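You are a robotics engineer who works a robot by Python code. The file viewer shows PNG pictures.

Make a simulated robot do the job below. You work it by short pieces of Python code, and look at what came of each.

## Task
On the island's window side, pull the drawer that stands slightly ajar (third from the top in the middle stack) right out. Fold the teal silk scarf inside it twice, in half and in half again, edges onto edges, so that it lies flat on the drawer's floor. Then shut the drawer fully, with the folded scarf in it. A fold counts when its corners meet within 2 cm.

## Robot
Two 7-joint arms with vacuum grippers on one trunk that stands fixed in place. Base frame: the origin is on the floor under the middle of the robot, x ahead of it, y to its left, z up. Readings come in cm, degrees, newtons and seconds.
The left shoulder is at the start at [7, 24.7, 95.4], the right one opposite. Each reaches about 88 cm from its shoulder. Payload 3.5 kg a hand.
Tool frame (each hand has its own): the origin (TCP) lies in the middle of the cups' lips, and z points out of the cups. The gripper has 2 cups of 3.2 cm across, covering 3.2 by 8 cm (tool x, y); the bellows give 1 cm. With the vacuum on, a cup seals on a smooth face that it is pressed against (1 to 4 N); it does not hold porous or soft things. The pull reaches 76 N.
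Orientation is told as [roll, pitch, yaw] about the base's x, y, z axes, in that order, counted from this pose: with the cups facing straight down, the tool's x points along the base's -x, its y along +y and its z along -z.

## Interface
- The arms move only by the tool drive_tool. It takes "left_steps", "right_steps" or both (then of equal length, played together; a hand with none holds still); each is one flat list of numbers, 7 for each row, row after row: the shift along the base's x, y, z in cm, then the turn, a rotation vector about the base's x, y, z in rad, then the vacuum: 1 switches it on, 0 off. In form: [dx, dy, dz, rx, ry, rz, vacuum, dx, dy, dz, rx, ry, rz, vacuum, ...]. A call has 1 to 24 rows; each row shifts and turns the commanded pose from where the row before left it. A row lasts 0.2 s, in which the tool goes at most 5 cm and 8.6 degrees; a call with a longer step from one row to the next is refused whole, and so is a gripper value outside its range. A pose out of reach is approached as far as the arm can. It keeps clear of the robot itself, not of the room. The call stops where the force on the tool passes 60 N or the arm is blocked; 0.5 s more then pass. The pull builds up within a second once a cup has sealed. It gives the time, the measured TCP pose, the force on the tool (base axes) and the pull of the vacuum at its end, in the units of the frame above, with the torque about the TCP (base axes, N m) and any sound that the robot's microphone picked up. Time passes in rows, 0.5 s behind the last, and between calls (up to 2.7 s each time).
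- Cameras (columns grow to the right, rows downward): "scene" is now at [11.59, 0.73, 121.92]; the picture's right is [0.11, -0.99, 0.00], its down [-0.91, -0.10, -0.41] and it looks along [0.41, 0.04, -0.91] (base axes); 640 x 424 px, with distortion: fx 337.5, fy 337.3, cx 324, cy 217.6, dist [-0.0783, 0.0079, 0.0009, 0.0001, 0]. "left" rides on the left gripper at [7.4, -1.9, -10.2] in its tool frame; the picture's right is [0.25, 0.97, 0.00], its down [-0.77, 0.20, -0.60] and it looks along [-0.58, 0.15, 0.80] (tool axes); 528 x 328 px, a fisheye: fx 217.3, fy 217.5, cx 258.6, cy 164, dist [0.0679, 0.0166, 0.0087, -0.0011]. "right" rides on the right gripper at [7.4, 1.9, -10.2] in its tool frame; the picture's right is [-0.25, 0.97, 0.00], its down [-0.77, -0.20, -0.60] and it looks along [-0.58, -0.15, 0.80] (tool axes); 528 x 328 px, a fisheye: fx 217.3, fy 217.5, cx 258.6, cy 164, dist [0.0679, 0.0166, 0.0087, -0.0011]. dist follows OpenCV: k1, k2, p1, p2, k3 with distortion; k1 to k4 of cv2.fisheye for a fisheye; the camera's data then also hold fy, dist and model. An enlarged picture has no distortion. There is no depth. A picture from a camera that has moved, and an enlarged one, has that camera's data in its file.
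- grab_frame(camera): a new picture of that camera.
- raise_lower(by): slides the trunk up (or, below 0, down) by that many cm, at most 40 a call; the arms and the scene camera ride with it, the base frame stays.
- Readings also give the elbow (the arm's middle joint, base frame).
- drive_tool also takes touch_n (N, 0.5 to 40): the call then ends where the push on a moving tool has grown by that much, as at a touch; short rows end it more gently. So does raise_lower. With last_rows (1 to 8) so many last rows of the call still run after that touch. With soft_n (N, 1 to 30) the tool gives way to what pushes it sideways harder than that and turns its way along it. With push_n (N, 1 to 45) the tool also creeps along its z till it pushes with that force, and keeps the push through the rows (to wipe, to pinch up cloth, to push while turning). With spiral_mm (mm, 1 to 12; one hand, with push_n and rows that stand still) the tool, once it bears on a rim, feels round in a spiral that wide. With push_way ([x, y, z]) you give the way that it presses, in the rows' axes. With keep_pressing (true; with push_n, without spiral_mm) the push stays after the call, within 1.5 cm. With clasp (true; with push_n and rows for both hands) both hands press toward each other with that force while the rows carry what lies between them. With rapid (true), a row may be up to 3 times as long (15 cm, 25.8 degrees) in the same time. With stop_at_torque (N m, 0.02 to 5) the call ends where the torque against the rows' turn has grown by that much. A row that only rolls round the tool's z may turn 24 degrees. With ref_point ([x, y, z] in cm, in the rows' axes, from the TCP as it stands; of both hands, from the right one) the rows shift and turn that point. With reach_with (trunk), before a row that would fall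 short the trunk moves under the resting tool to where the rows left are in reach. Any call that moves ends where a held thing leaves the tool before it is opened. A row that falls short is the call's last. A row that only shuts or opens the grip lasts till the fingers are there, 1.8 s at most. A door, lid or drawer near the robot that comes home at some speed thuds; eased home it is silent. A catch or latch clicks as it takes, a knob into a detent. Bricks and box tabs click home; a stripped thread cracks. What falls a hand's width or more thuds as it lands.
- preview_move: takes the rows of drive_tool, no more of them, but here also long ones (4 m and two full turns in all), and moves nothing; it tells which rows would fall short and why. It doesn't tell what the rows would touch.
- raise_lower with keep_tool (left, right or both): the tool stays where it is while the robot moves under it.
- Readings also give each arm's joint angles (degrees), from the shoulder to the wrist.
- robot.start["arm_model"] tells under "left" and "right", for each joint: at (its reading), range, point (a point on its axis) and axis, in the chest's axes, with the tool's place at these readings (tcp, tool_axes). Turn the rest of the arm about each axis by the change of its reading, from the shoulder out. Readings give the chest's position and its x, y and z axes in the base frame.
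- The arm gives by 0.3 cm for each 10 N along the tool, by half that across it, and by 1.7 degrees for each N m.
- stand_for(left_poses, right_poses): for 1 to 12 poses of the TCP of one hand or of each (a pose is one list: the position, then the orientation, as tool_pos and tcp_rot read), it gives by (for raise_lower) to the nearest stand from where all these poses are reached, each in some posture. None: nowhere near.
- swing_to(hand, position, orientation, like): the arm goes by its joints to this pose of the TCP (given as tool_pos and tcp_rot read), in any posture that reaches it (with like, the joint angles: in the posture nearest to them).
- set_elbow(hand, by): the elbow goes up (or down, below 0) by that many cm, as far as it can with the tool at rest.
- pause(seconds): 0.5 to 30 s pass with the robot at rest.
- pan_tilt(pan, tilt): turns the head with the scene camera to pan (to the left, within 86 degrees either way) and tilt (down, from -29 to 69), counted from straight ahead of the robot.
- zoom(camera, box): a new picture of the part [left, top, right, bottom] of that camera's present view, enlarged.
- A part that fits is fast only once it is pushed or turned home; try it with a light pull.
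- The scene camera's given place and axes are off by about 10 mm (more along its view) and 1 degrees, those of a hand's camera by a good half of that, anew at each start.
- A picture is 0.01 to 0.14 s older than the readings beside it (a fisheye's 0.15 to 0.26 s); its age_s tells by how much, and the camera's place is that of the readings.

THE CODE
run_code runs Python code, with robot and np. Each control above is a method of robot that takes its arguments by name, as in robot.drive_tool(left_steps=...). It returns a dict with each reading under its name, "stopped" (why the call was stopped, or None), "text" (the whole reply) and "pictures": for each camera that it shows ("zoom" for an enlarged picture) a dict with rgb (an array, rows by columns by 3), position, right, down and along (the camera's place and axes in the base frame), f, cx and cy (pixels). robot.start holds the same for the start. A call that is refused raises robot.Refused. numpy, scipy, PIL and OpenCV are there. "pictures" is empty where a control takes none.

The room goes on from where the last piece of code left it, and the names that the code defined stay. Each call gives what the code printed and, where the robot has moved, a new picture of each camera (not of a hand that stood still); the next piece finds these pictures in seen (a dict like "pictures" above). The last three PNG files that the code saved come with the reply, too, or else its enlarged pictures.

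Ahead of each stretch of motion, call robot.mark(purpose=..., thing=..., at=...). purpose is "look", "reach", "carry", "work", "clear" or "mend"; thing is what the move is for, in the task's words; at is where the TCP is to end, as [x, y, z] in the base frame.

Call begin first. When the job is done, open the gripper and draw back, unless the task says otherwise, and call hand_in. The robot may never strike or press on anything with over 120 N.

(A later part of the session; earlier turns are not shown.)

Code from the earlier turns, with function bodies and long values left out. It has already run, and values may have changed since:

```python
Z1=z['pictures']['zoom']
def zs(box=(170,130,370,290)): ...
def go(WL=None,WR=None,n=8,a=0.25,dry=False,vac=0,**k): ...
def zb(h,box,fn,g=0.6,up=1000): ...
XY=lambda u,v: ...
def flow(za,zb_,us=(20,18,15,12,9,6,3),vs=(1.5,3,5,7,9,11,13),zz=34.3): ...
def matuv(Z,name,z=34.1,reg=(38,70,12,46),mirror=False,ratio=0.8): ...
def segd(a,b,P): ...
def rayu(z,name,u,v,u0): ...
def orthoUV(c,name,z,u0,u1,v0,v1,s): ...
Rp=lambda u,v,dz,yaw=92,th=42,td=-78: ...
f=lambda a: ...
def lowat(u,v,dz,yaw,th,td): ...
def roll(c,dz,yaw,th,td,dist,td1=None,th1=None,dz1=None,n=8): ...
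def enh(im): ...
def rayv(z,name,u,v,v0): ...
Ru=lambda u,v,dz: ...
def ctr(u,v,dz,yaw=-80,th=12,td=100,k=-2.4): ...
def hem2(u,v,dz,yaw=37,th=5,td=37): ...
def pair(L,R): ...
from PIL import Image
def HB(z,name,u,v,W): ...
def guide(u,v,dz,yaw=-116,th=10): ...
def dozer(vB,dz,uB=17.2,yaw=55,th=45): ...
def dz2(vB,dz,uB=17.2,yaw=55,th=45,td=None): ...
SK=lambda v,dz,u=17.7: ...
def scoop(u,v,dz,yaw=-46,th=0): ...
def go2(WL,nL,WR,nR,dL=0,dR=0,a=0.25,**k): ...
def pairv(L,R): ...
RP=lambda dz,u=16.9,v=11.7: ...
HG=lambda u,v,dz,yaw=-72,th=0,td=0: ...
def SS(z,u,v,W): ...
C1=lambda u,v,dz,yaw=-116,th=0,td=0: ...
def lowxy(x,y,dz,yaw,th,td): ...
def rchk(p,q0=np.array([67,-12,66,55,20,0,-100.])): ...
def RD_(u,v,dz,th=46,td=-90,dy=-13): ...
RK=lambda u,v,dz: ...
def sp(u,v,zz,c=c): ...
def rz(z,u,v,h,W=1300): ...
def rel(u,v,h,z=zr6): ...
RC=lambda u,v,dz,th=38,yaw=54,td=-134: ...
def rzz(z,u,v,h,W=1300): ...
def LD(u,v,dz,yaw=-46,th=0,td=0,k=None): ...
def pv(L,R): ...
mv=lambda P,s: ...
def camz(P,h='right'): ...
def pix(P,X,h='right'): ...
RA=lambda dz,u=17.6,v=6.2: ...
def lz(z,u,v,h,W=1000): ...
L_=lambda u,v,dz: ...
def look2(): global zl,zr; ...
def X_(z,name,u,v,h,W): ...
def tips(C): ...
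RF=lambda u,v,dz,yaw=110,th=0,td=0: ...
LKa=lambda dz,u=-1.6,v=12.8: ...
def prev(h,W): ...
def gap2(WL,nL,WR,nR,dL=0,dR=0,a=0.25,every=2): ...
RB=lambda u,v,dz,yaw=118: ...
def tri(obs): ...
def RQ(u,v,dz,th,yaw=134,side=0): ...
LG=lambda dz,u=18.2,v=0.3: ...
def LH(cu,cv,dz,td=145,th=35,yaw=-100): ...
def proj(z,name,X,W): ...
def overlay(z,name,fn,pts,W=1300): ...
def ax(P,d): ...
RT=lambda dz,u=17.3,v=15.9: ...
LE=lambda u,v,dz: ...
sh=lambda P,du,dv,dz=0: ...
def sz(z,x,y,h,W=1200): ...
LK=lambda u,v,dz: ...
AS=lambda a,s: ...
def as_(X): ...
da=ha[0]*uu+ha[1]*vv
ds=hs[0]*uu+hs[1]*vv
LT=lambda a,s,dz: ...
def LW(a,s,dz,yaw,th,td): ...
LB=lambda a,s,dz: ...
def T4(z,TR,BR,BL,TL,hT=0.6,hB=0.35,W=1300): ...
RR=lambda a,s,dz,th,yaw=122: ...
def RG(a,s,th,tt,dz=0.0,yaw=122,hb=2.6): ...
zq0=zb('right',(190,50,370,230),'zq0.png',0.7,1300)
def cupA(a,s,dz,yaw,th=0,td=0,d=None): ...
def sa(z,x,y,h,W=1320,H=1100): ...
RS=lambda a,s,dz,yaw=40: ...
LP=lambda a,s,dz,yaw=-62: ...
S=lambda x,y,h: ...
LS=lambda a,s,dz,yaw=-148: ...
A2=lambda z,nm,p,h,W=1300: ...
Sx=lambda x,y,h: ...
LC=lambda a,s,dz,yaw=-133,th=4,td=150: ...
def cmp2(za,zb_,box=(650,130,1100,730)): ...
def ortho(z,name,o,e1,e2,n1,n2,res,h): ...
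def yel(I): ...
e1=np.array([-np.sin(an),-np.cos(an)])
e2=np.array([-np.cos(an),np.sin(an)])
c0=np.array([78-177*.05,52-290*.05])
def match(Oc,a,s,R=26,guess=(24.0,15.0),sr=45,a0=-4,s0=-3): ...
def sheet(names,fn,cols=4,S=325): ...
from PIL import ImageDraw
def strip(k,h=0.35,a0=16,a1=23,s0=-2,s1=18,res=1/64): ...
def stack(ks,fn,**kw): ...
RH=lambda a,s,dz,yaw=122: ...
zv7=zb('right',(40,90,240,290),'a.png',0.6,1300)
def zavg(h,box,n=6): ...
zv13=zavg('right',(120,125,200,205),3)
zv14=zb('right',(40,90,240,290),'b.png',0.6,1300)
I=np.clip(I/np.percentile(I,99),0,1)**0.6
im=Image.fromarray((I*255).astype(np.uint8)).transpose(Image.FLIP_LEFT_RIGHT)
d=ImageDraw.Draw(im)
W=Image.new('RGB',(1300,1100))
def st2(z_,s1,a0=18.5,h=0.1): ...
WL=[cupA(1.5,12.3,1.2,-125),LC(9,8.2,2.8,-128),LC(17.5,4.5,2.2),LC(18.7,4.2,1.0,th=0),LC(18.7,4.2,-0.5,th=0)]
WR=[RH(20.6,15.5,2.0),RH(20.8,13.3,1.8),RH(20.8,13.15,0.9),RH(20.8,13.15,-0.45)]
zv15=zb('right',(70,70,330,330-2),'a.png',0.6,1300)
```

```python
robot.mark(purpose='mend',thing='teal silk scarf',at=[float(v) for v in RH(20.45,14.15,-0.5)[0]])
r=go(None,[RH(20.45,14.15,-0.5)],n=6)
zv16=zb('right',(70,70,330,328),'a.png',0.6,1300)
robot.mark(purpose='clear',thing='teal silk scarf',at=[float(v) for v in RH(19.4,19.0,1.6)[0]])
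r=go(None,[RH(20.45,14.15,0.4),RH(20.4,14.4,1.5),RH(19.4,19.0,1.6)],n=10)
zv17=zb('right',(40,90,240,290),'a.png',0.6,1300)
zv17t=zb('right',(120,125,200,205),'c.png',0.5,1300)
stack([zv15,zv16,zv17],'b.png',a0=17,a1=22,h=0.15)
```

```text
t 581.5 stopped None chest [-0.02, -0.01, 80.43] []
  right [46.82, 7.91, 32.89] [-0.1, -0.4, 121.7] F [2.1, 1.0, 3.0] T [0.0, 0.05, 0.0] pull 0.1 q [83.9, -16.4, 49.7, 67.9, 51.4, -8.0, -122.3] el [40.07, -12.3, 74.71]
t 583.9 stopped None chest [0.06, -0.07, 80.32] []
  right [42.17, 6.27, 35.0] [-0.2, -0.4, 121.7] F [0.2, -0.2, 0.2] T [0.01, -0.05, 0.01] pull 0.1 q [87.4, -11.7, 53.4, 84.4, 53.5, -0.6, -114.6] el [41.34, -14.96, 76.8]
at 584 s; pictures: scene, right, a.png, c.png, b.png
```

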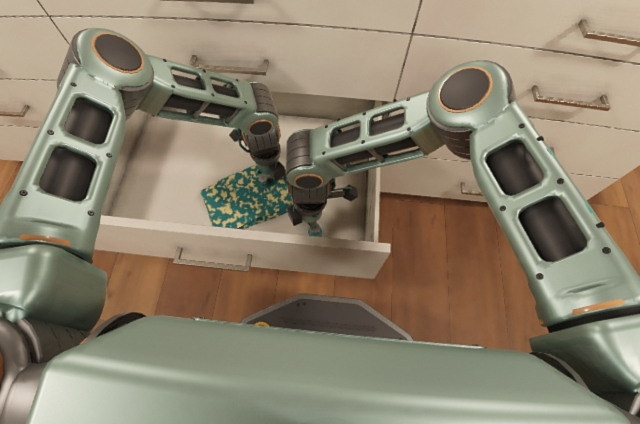

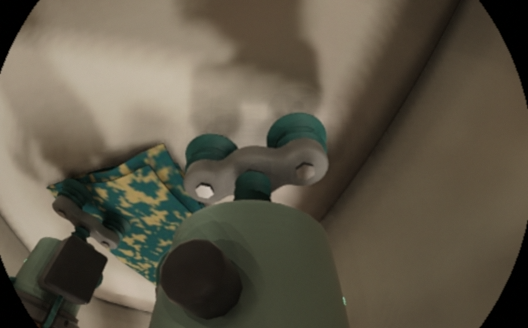

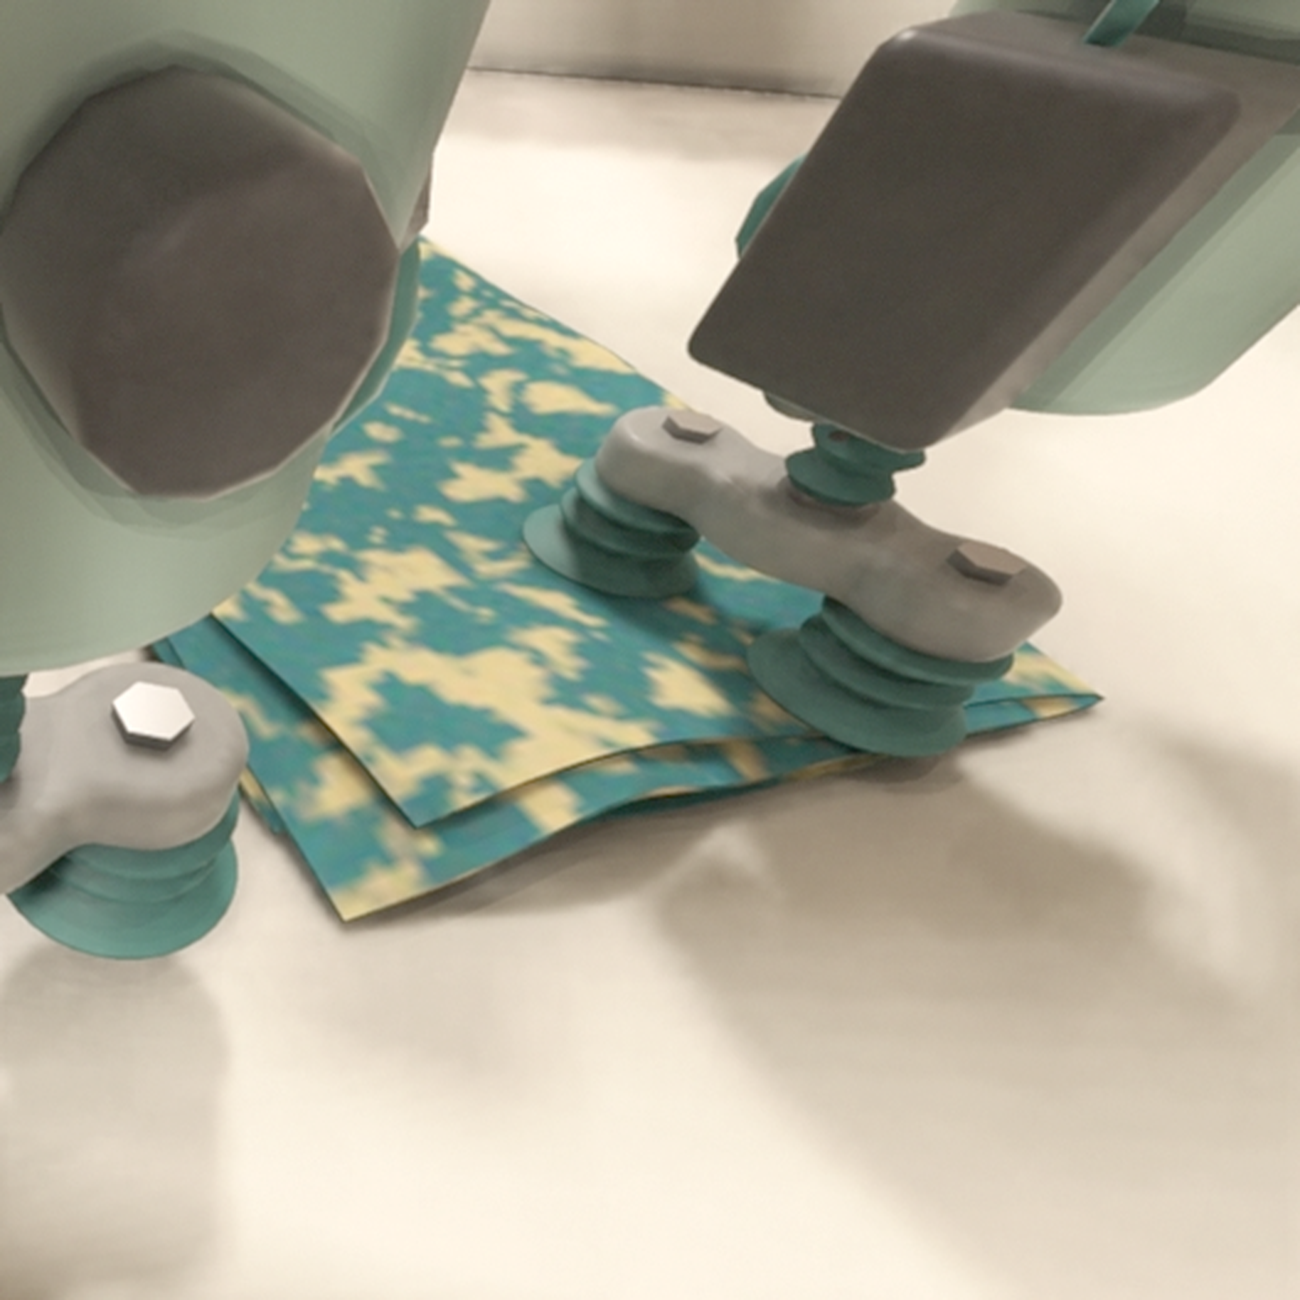

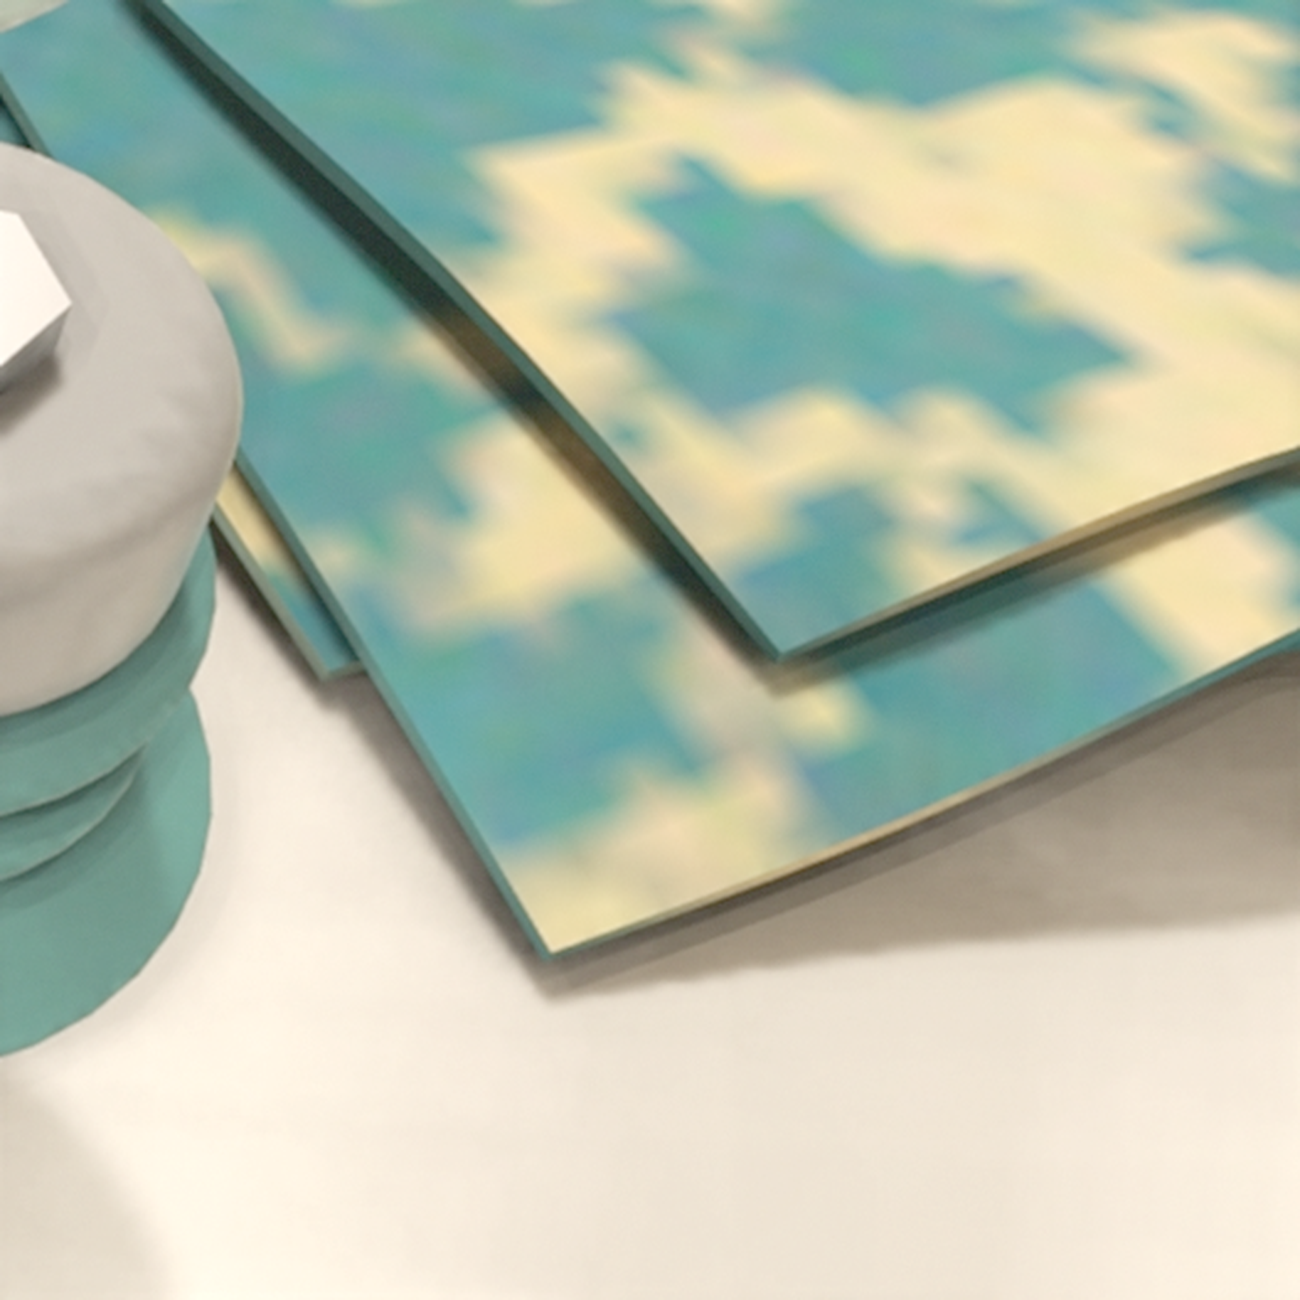

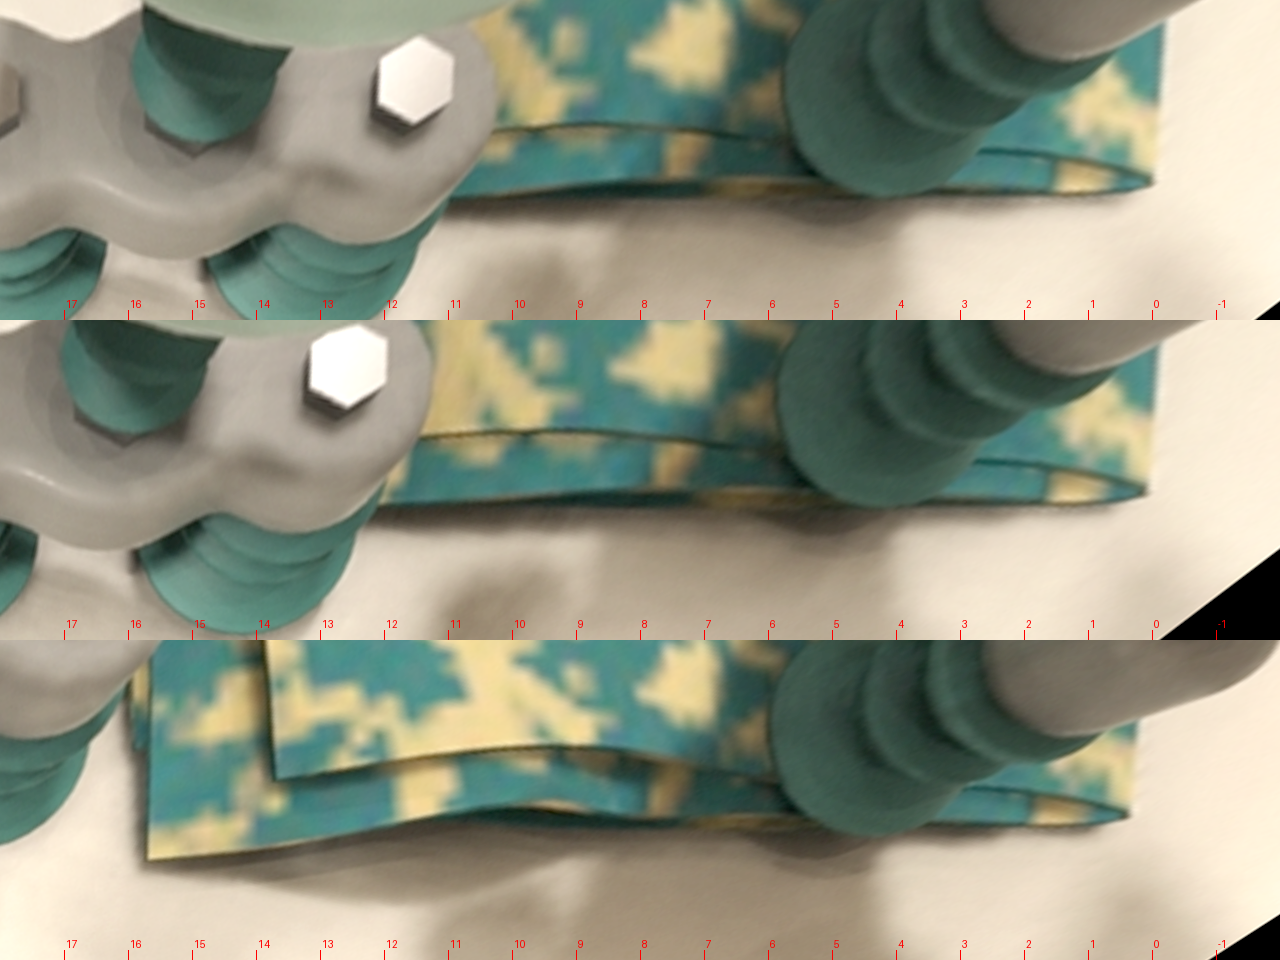

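```python
for h in (0.6,0.8,1.0): print('TR',h,A2(zv17t,'right',(780,655),h))
print('BR',A2(zv17t,'right',(551,955),0.12),'BL',A2(zv17t,'right',(328,675),0.12))
za=zavg('right',(70,130,160,220),5)
W=Image.new('RGB',(1300,800))
for i,(z_,s1) in enumerate(((zv14,15.8),(zv15,15.8),(zv16,15.8),(za,15.8))): W.paste(st2(z_,s1),(0,i*195))
W.save('a.png')
Image.fromarray((255*np.clip(za['rgb'][::-1,::-1]/np.percentile(za['rgb'],97),0,1)**0.45).astype(np.uint8)).resize((1300,1300),Image.LANCZOS).save('b.png')
zz6=zs((190,135,330,228)); Image.fromarray(zz6['rgb']).resize((1280,844),Image.LANCZOS).save('c.png')
```

```text
TR 0.6 [19.42, 14.08]
TR 0.8 [19.53, 14.25]
TR 1.0 [19.64, 14.42]
BR [20.41, 15.68] BL [18.68, 15.89]
at 584 s; pictures: a.png, b.png, c.png
```

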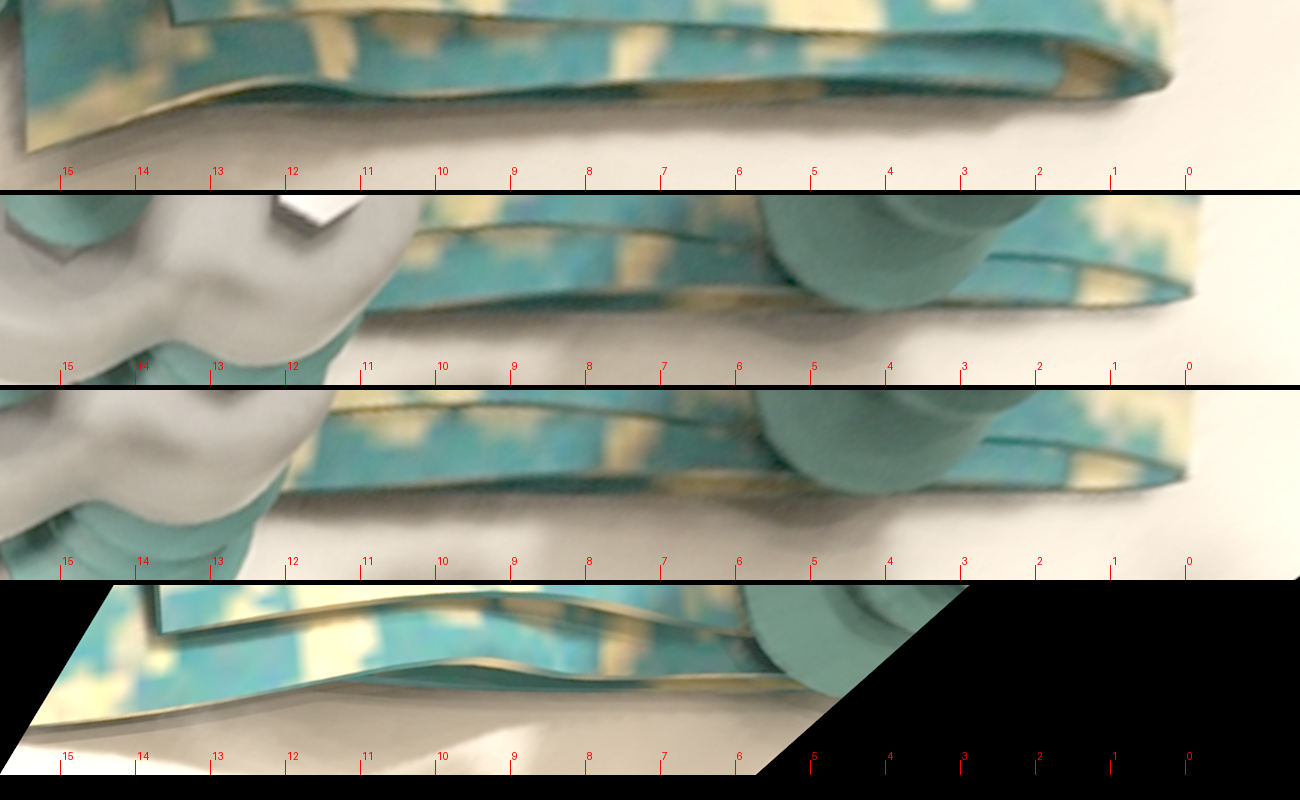

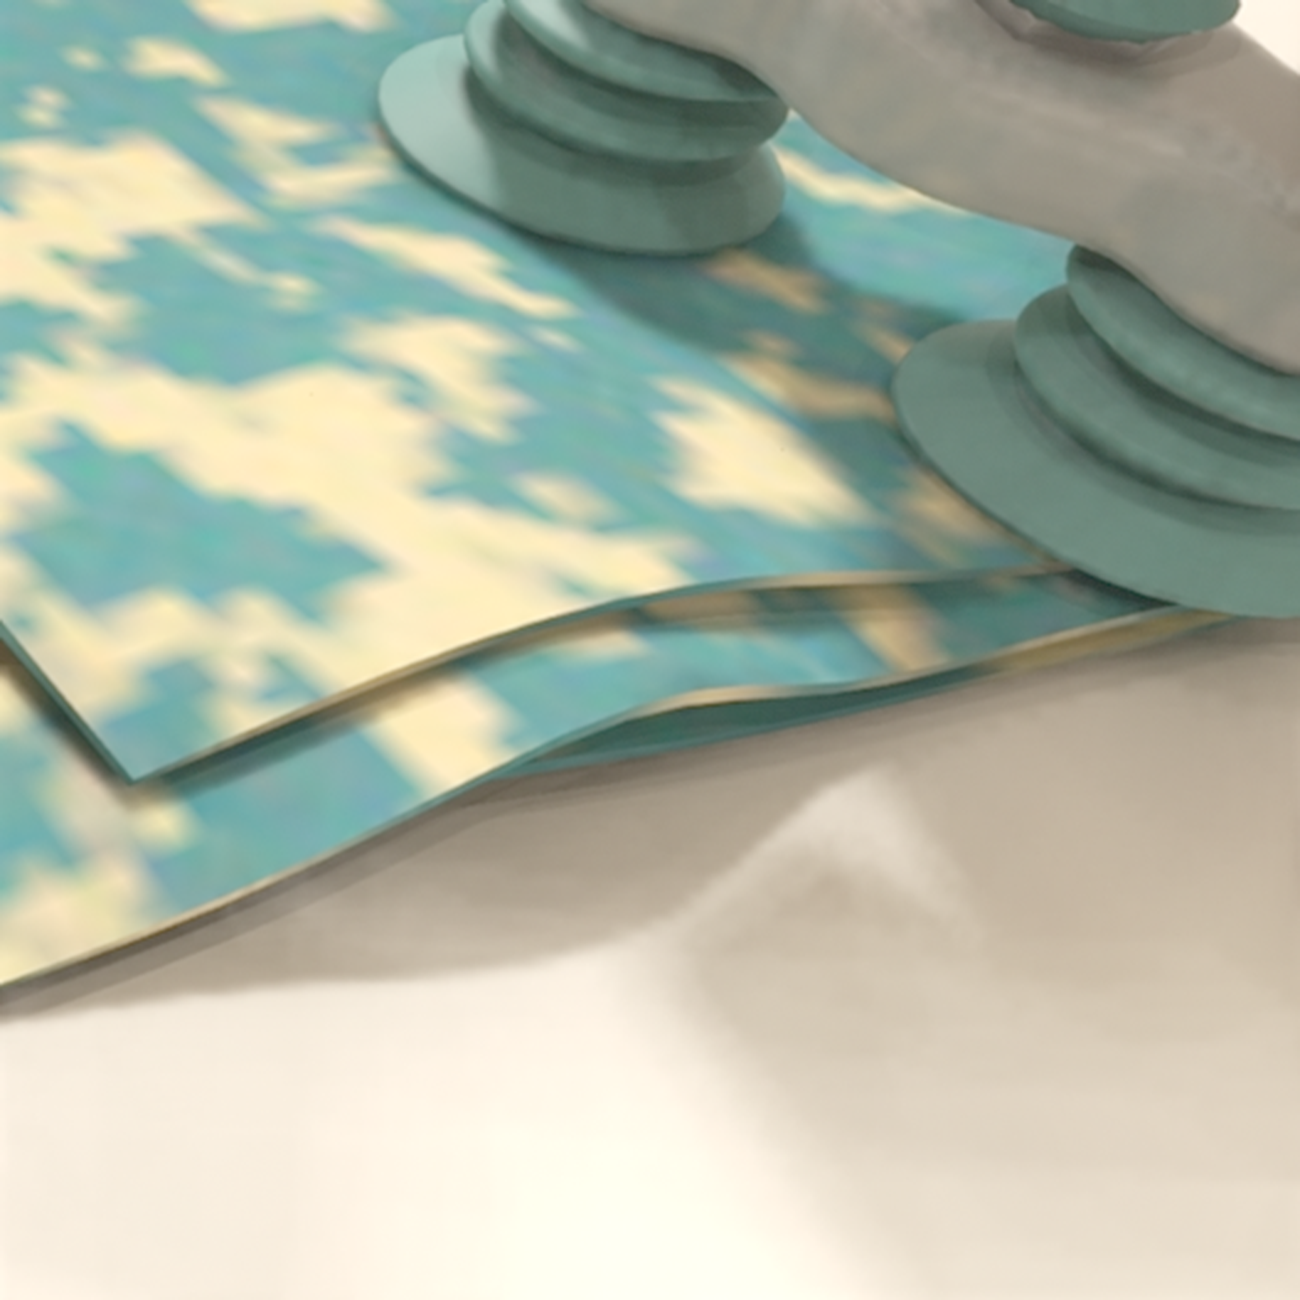

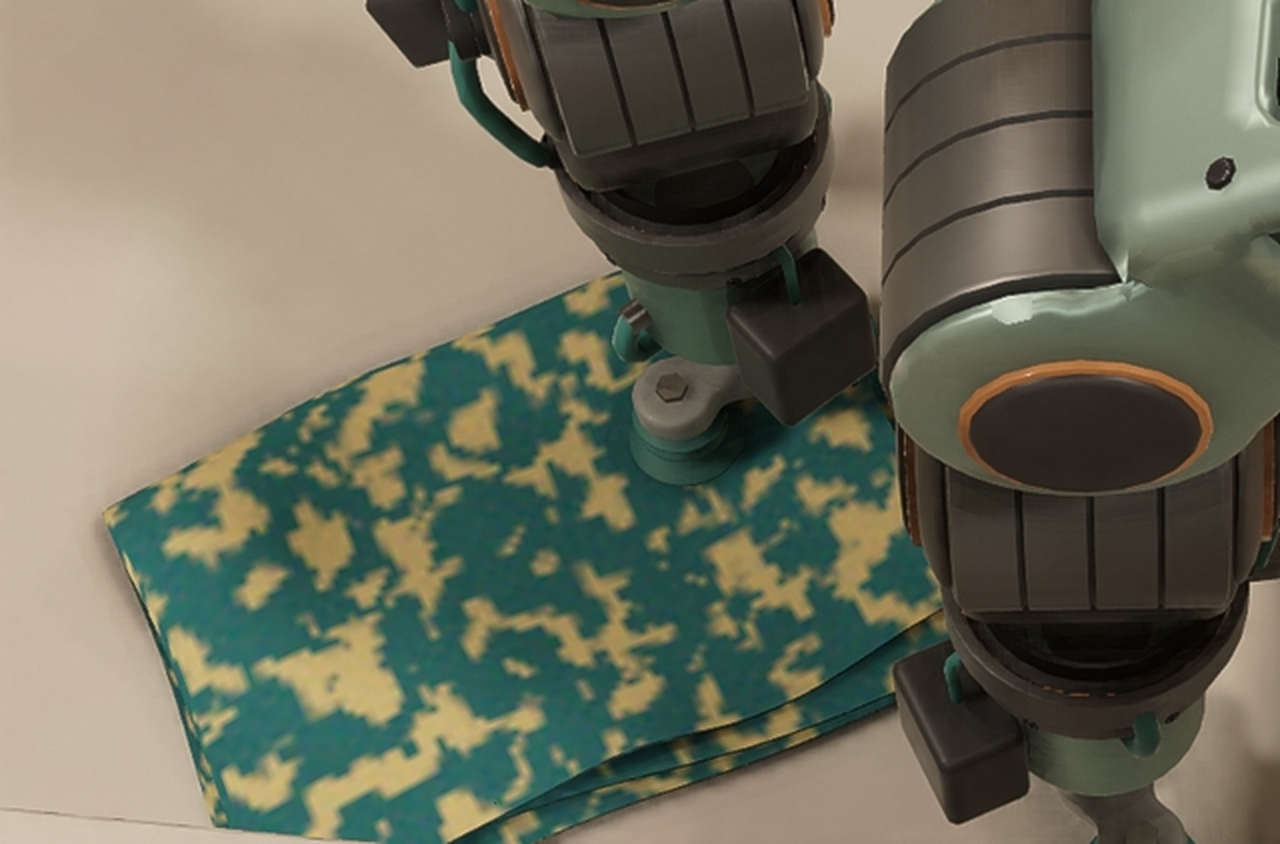

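```python
robot.mark(purpose='work',thing='teal silk scarf',at=[float(v) for v in RH(20.35,16.1,-0.45)[0]])
r=go(None,[RH(21.2,16.4,1.3),RH(21.35,16.1,0.8),RH(21.35,16.1,0.1),RH(21.35,16.1,-0.45)],n=10)
zv18=zb('right',(110,130,230,250),'a.png',0.5,1000)
r=go(None,[RH(20.35,16.1,-0.45)],n=6)
zv19=zavg('right',(130,130,220,220),3); Image.fromarray((255*np.clip(zv19['rgb'][::-1,::-1]/np.percentile(zv19['rgb'],97),0,1)**0.45).astype(np.uint8)).resize((1300,1300),Image.LANCZOS).save('b.png')
zv20=zb('right',(40,90,240,290),'c.png',0.6,1300)
```

```text
t 586.2 stopped None chest [-0.01, 0.06, 80.4] []
  right [45.68, 6.03, 32.9] [-0.1, -0.4, 121.7] F [0.4, 0.3, 2.2] T [0.0, 0.01, -0.02] pull 0.1 q [84.4, -12.9, 50.8, 74.1, 51.6, -4.4, -121.2] el [40.83, -14.4, 74.92]
t 587.5 stopped None chest [-0.02, 0.07, 80.39] []
  right [44.93, 6.76, 32.97] [-0.1, -0.4, 121.7] F [1.1, -0.4, 1.8] T [0.0, -0.03, -0.02] pull 0.0 q [84.2, -14.0, 51.0, 74.0, 51.9, -4.2, -120.2] el [40.83, -13.77, 74.7]
at 588 s; pictures: scene, right, a.png, b.png, c.png
```

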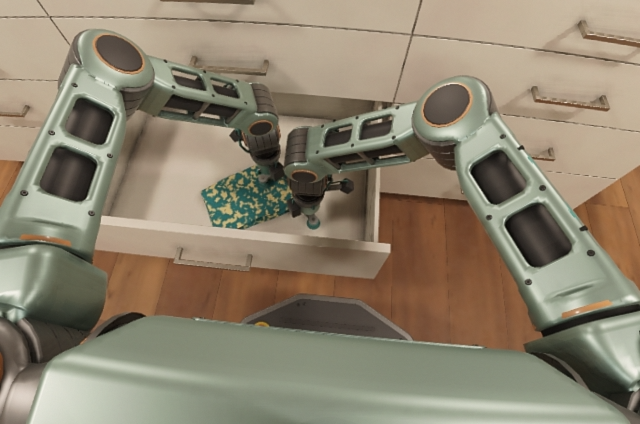

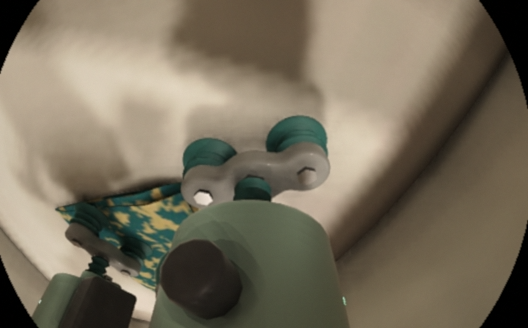

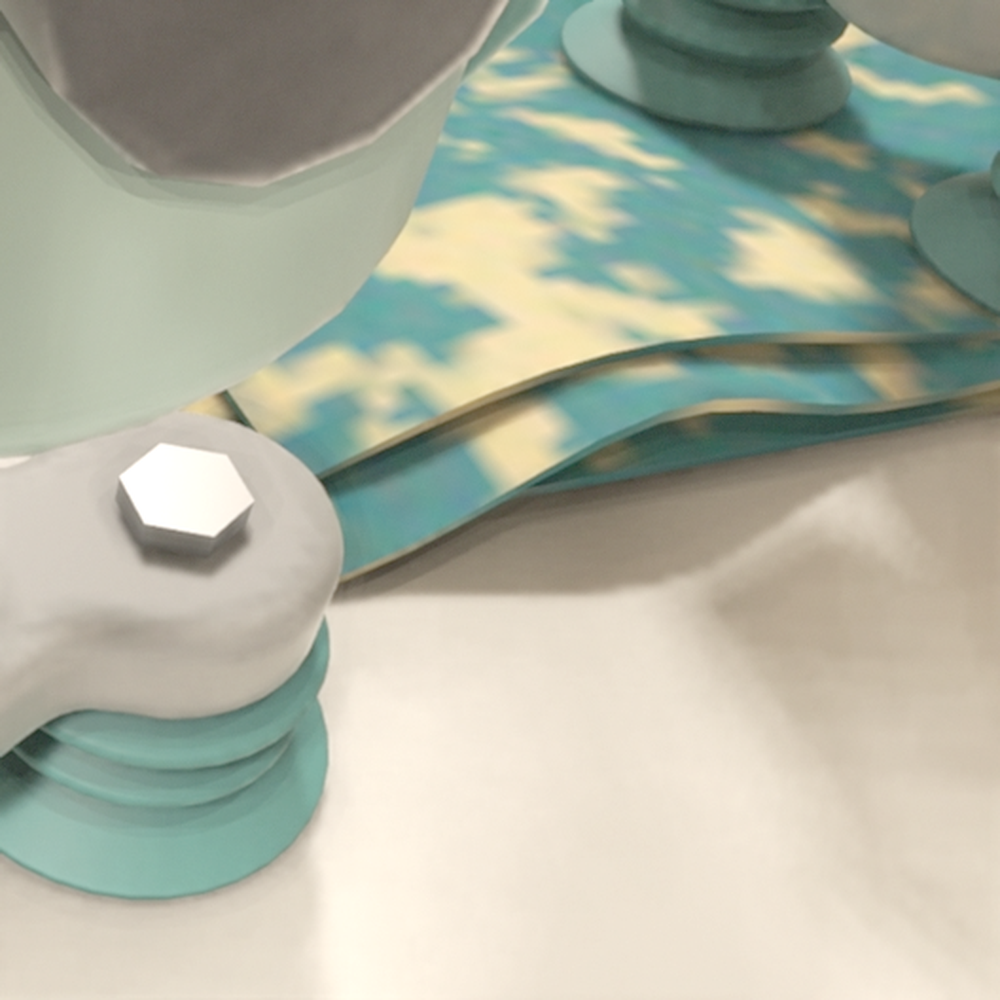

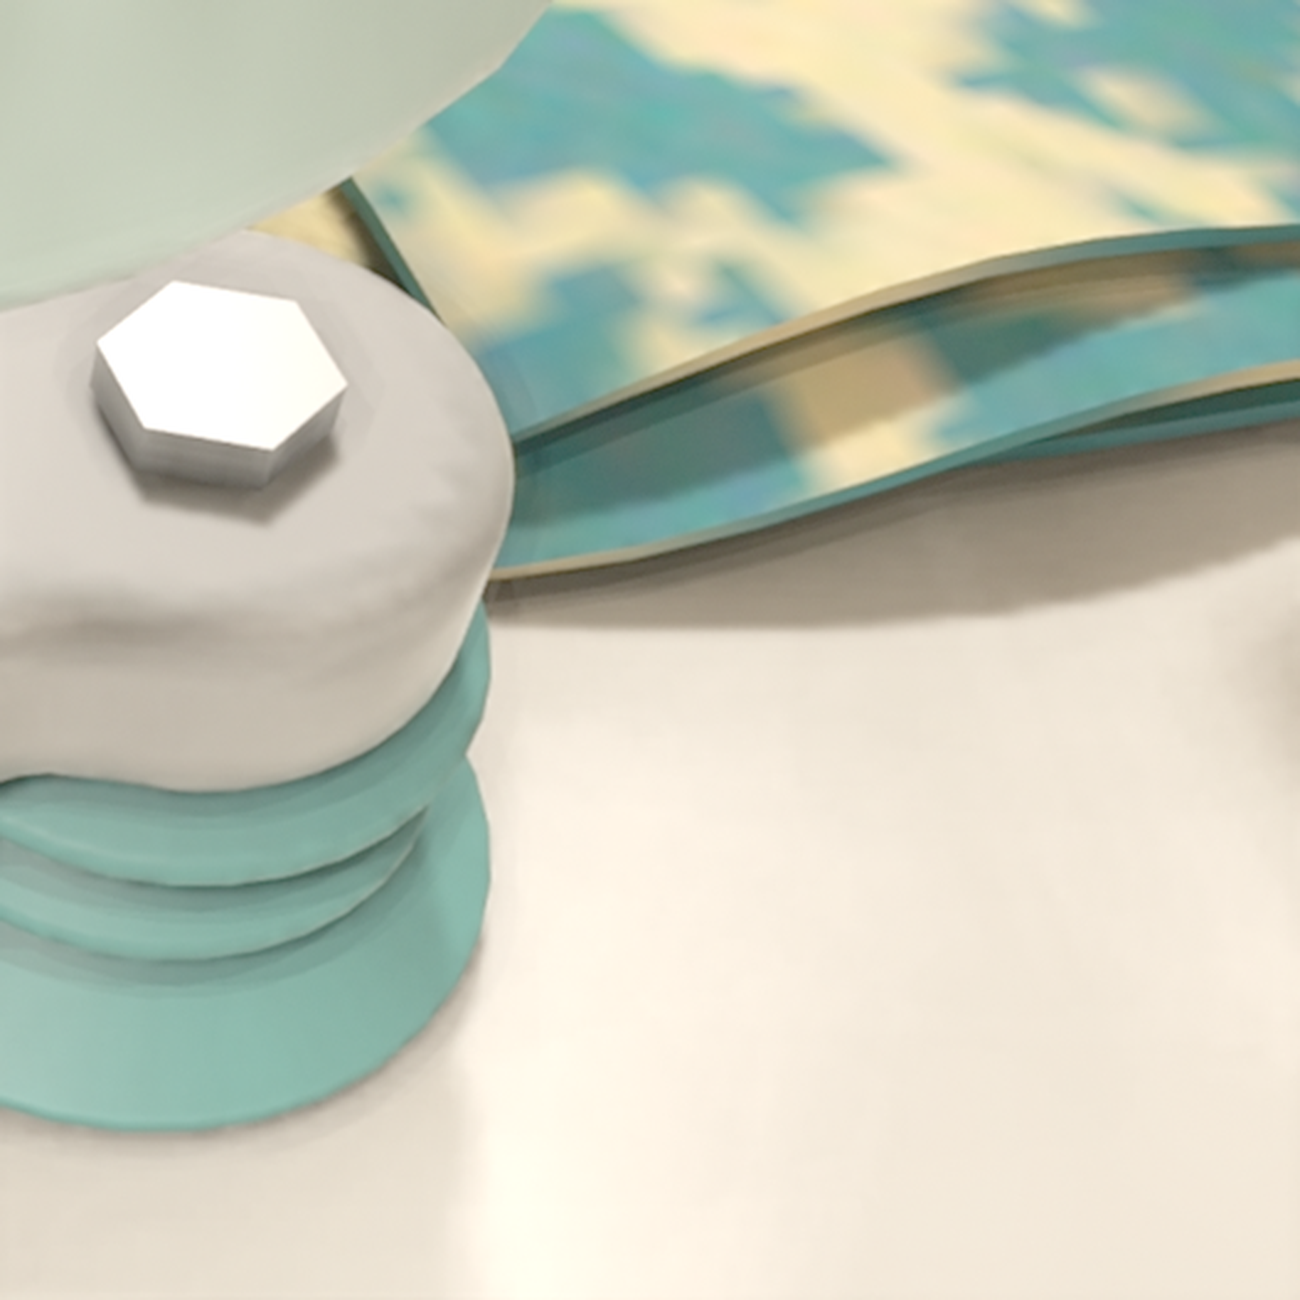

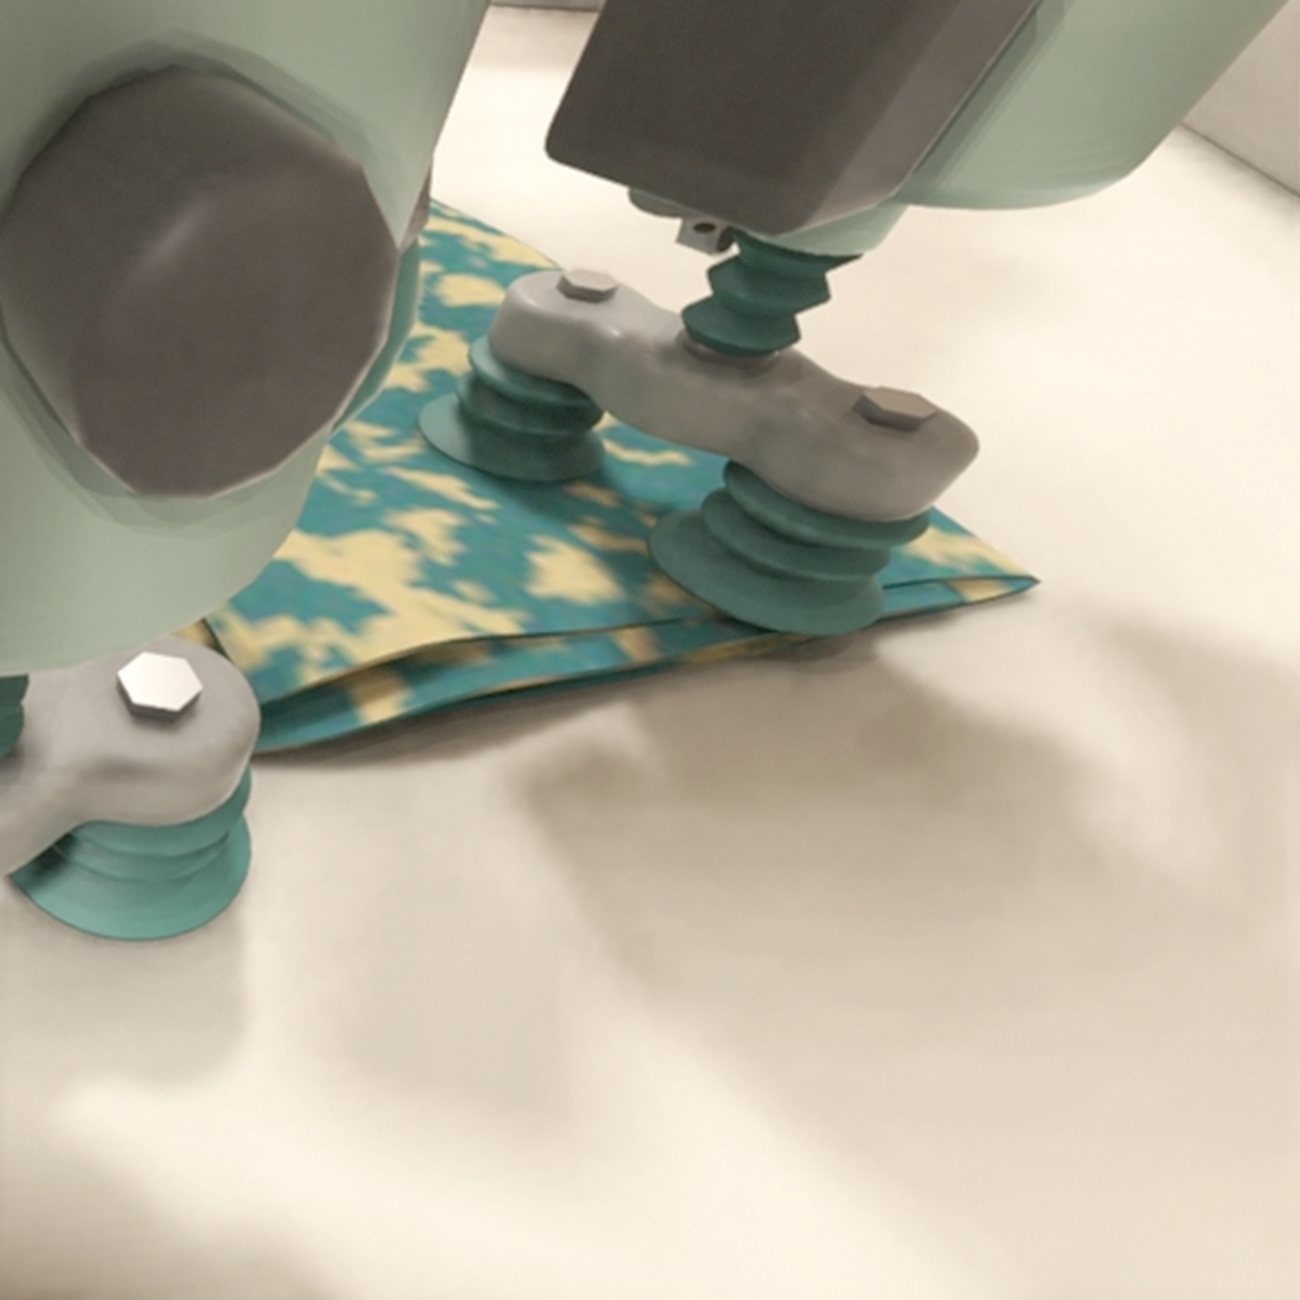

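```python
print('B',[A2(zv18,'right',p,0.1,1000) for p in [(585,468),(640,452),(690,428),(945,408)]],'edge',[A2(zv18,'right',p,0.1,1000) for p in [(525,493),(700,460),(900,418)]])
robot.mark(purpose='clear',thing='teal silk scarf',at=[float(v) for v in RH(19.4,19.0,1.6)[0]])
r=go(None,[RH(20.35,16.1,0.4),RH(20.3,16.3,1.3),RH(19.4,19.0,1.6)],n=8)
zv21=zb('right',(40,90,240,290),'a.png',0.6,1300)
zv21t=zb('right',(120,125,200,205),'c.png',0.5,1300)
W=Image.new('RGB',(1300,800))
for i,(z_,s1) in enumerate(((zv13,15.8),(zv18,15.8),(zv20,15.8),(zv21,15.8))): W.paste(st2(z_,s1),(0,i*195))
W.save('b.png')
```

```text
B [[19.9, 11.06], [19.84, 10.45], [19.68, 9.8], [20.07, 7.29]] edge [[20.05, 11.77], [20.08, 9.98], [20.08, 7.8]]
t 589.4 stopped None chest [-0.1, 0.02, 80.38] []
  right [42.08, 6.06, 34.95] [-0.2, -0.4, 121.7] F [0.0, 0.4, -0.7] T [0.0, -0.02, -0.02] pull 0.0 q [86.8, -11.4, 53.9, 84.3, 54.1, -0.1, -115.0] el [41.3, -15.26, 76.46]
at 589 s; pictures: scene, right, a.png, c.png, b.png
```

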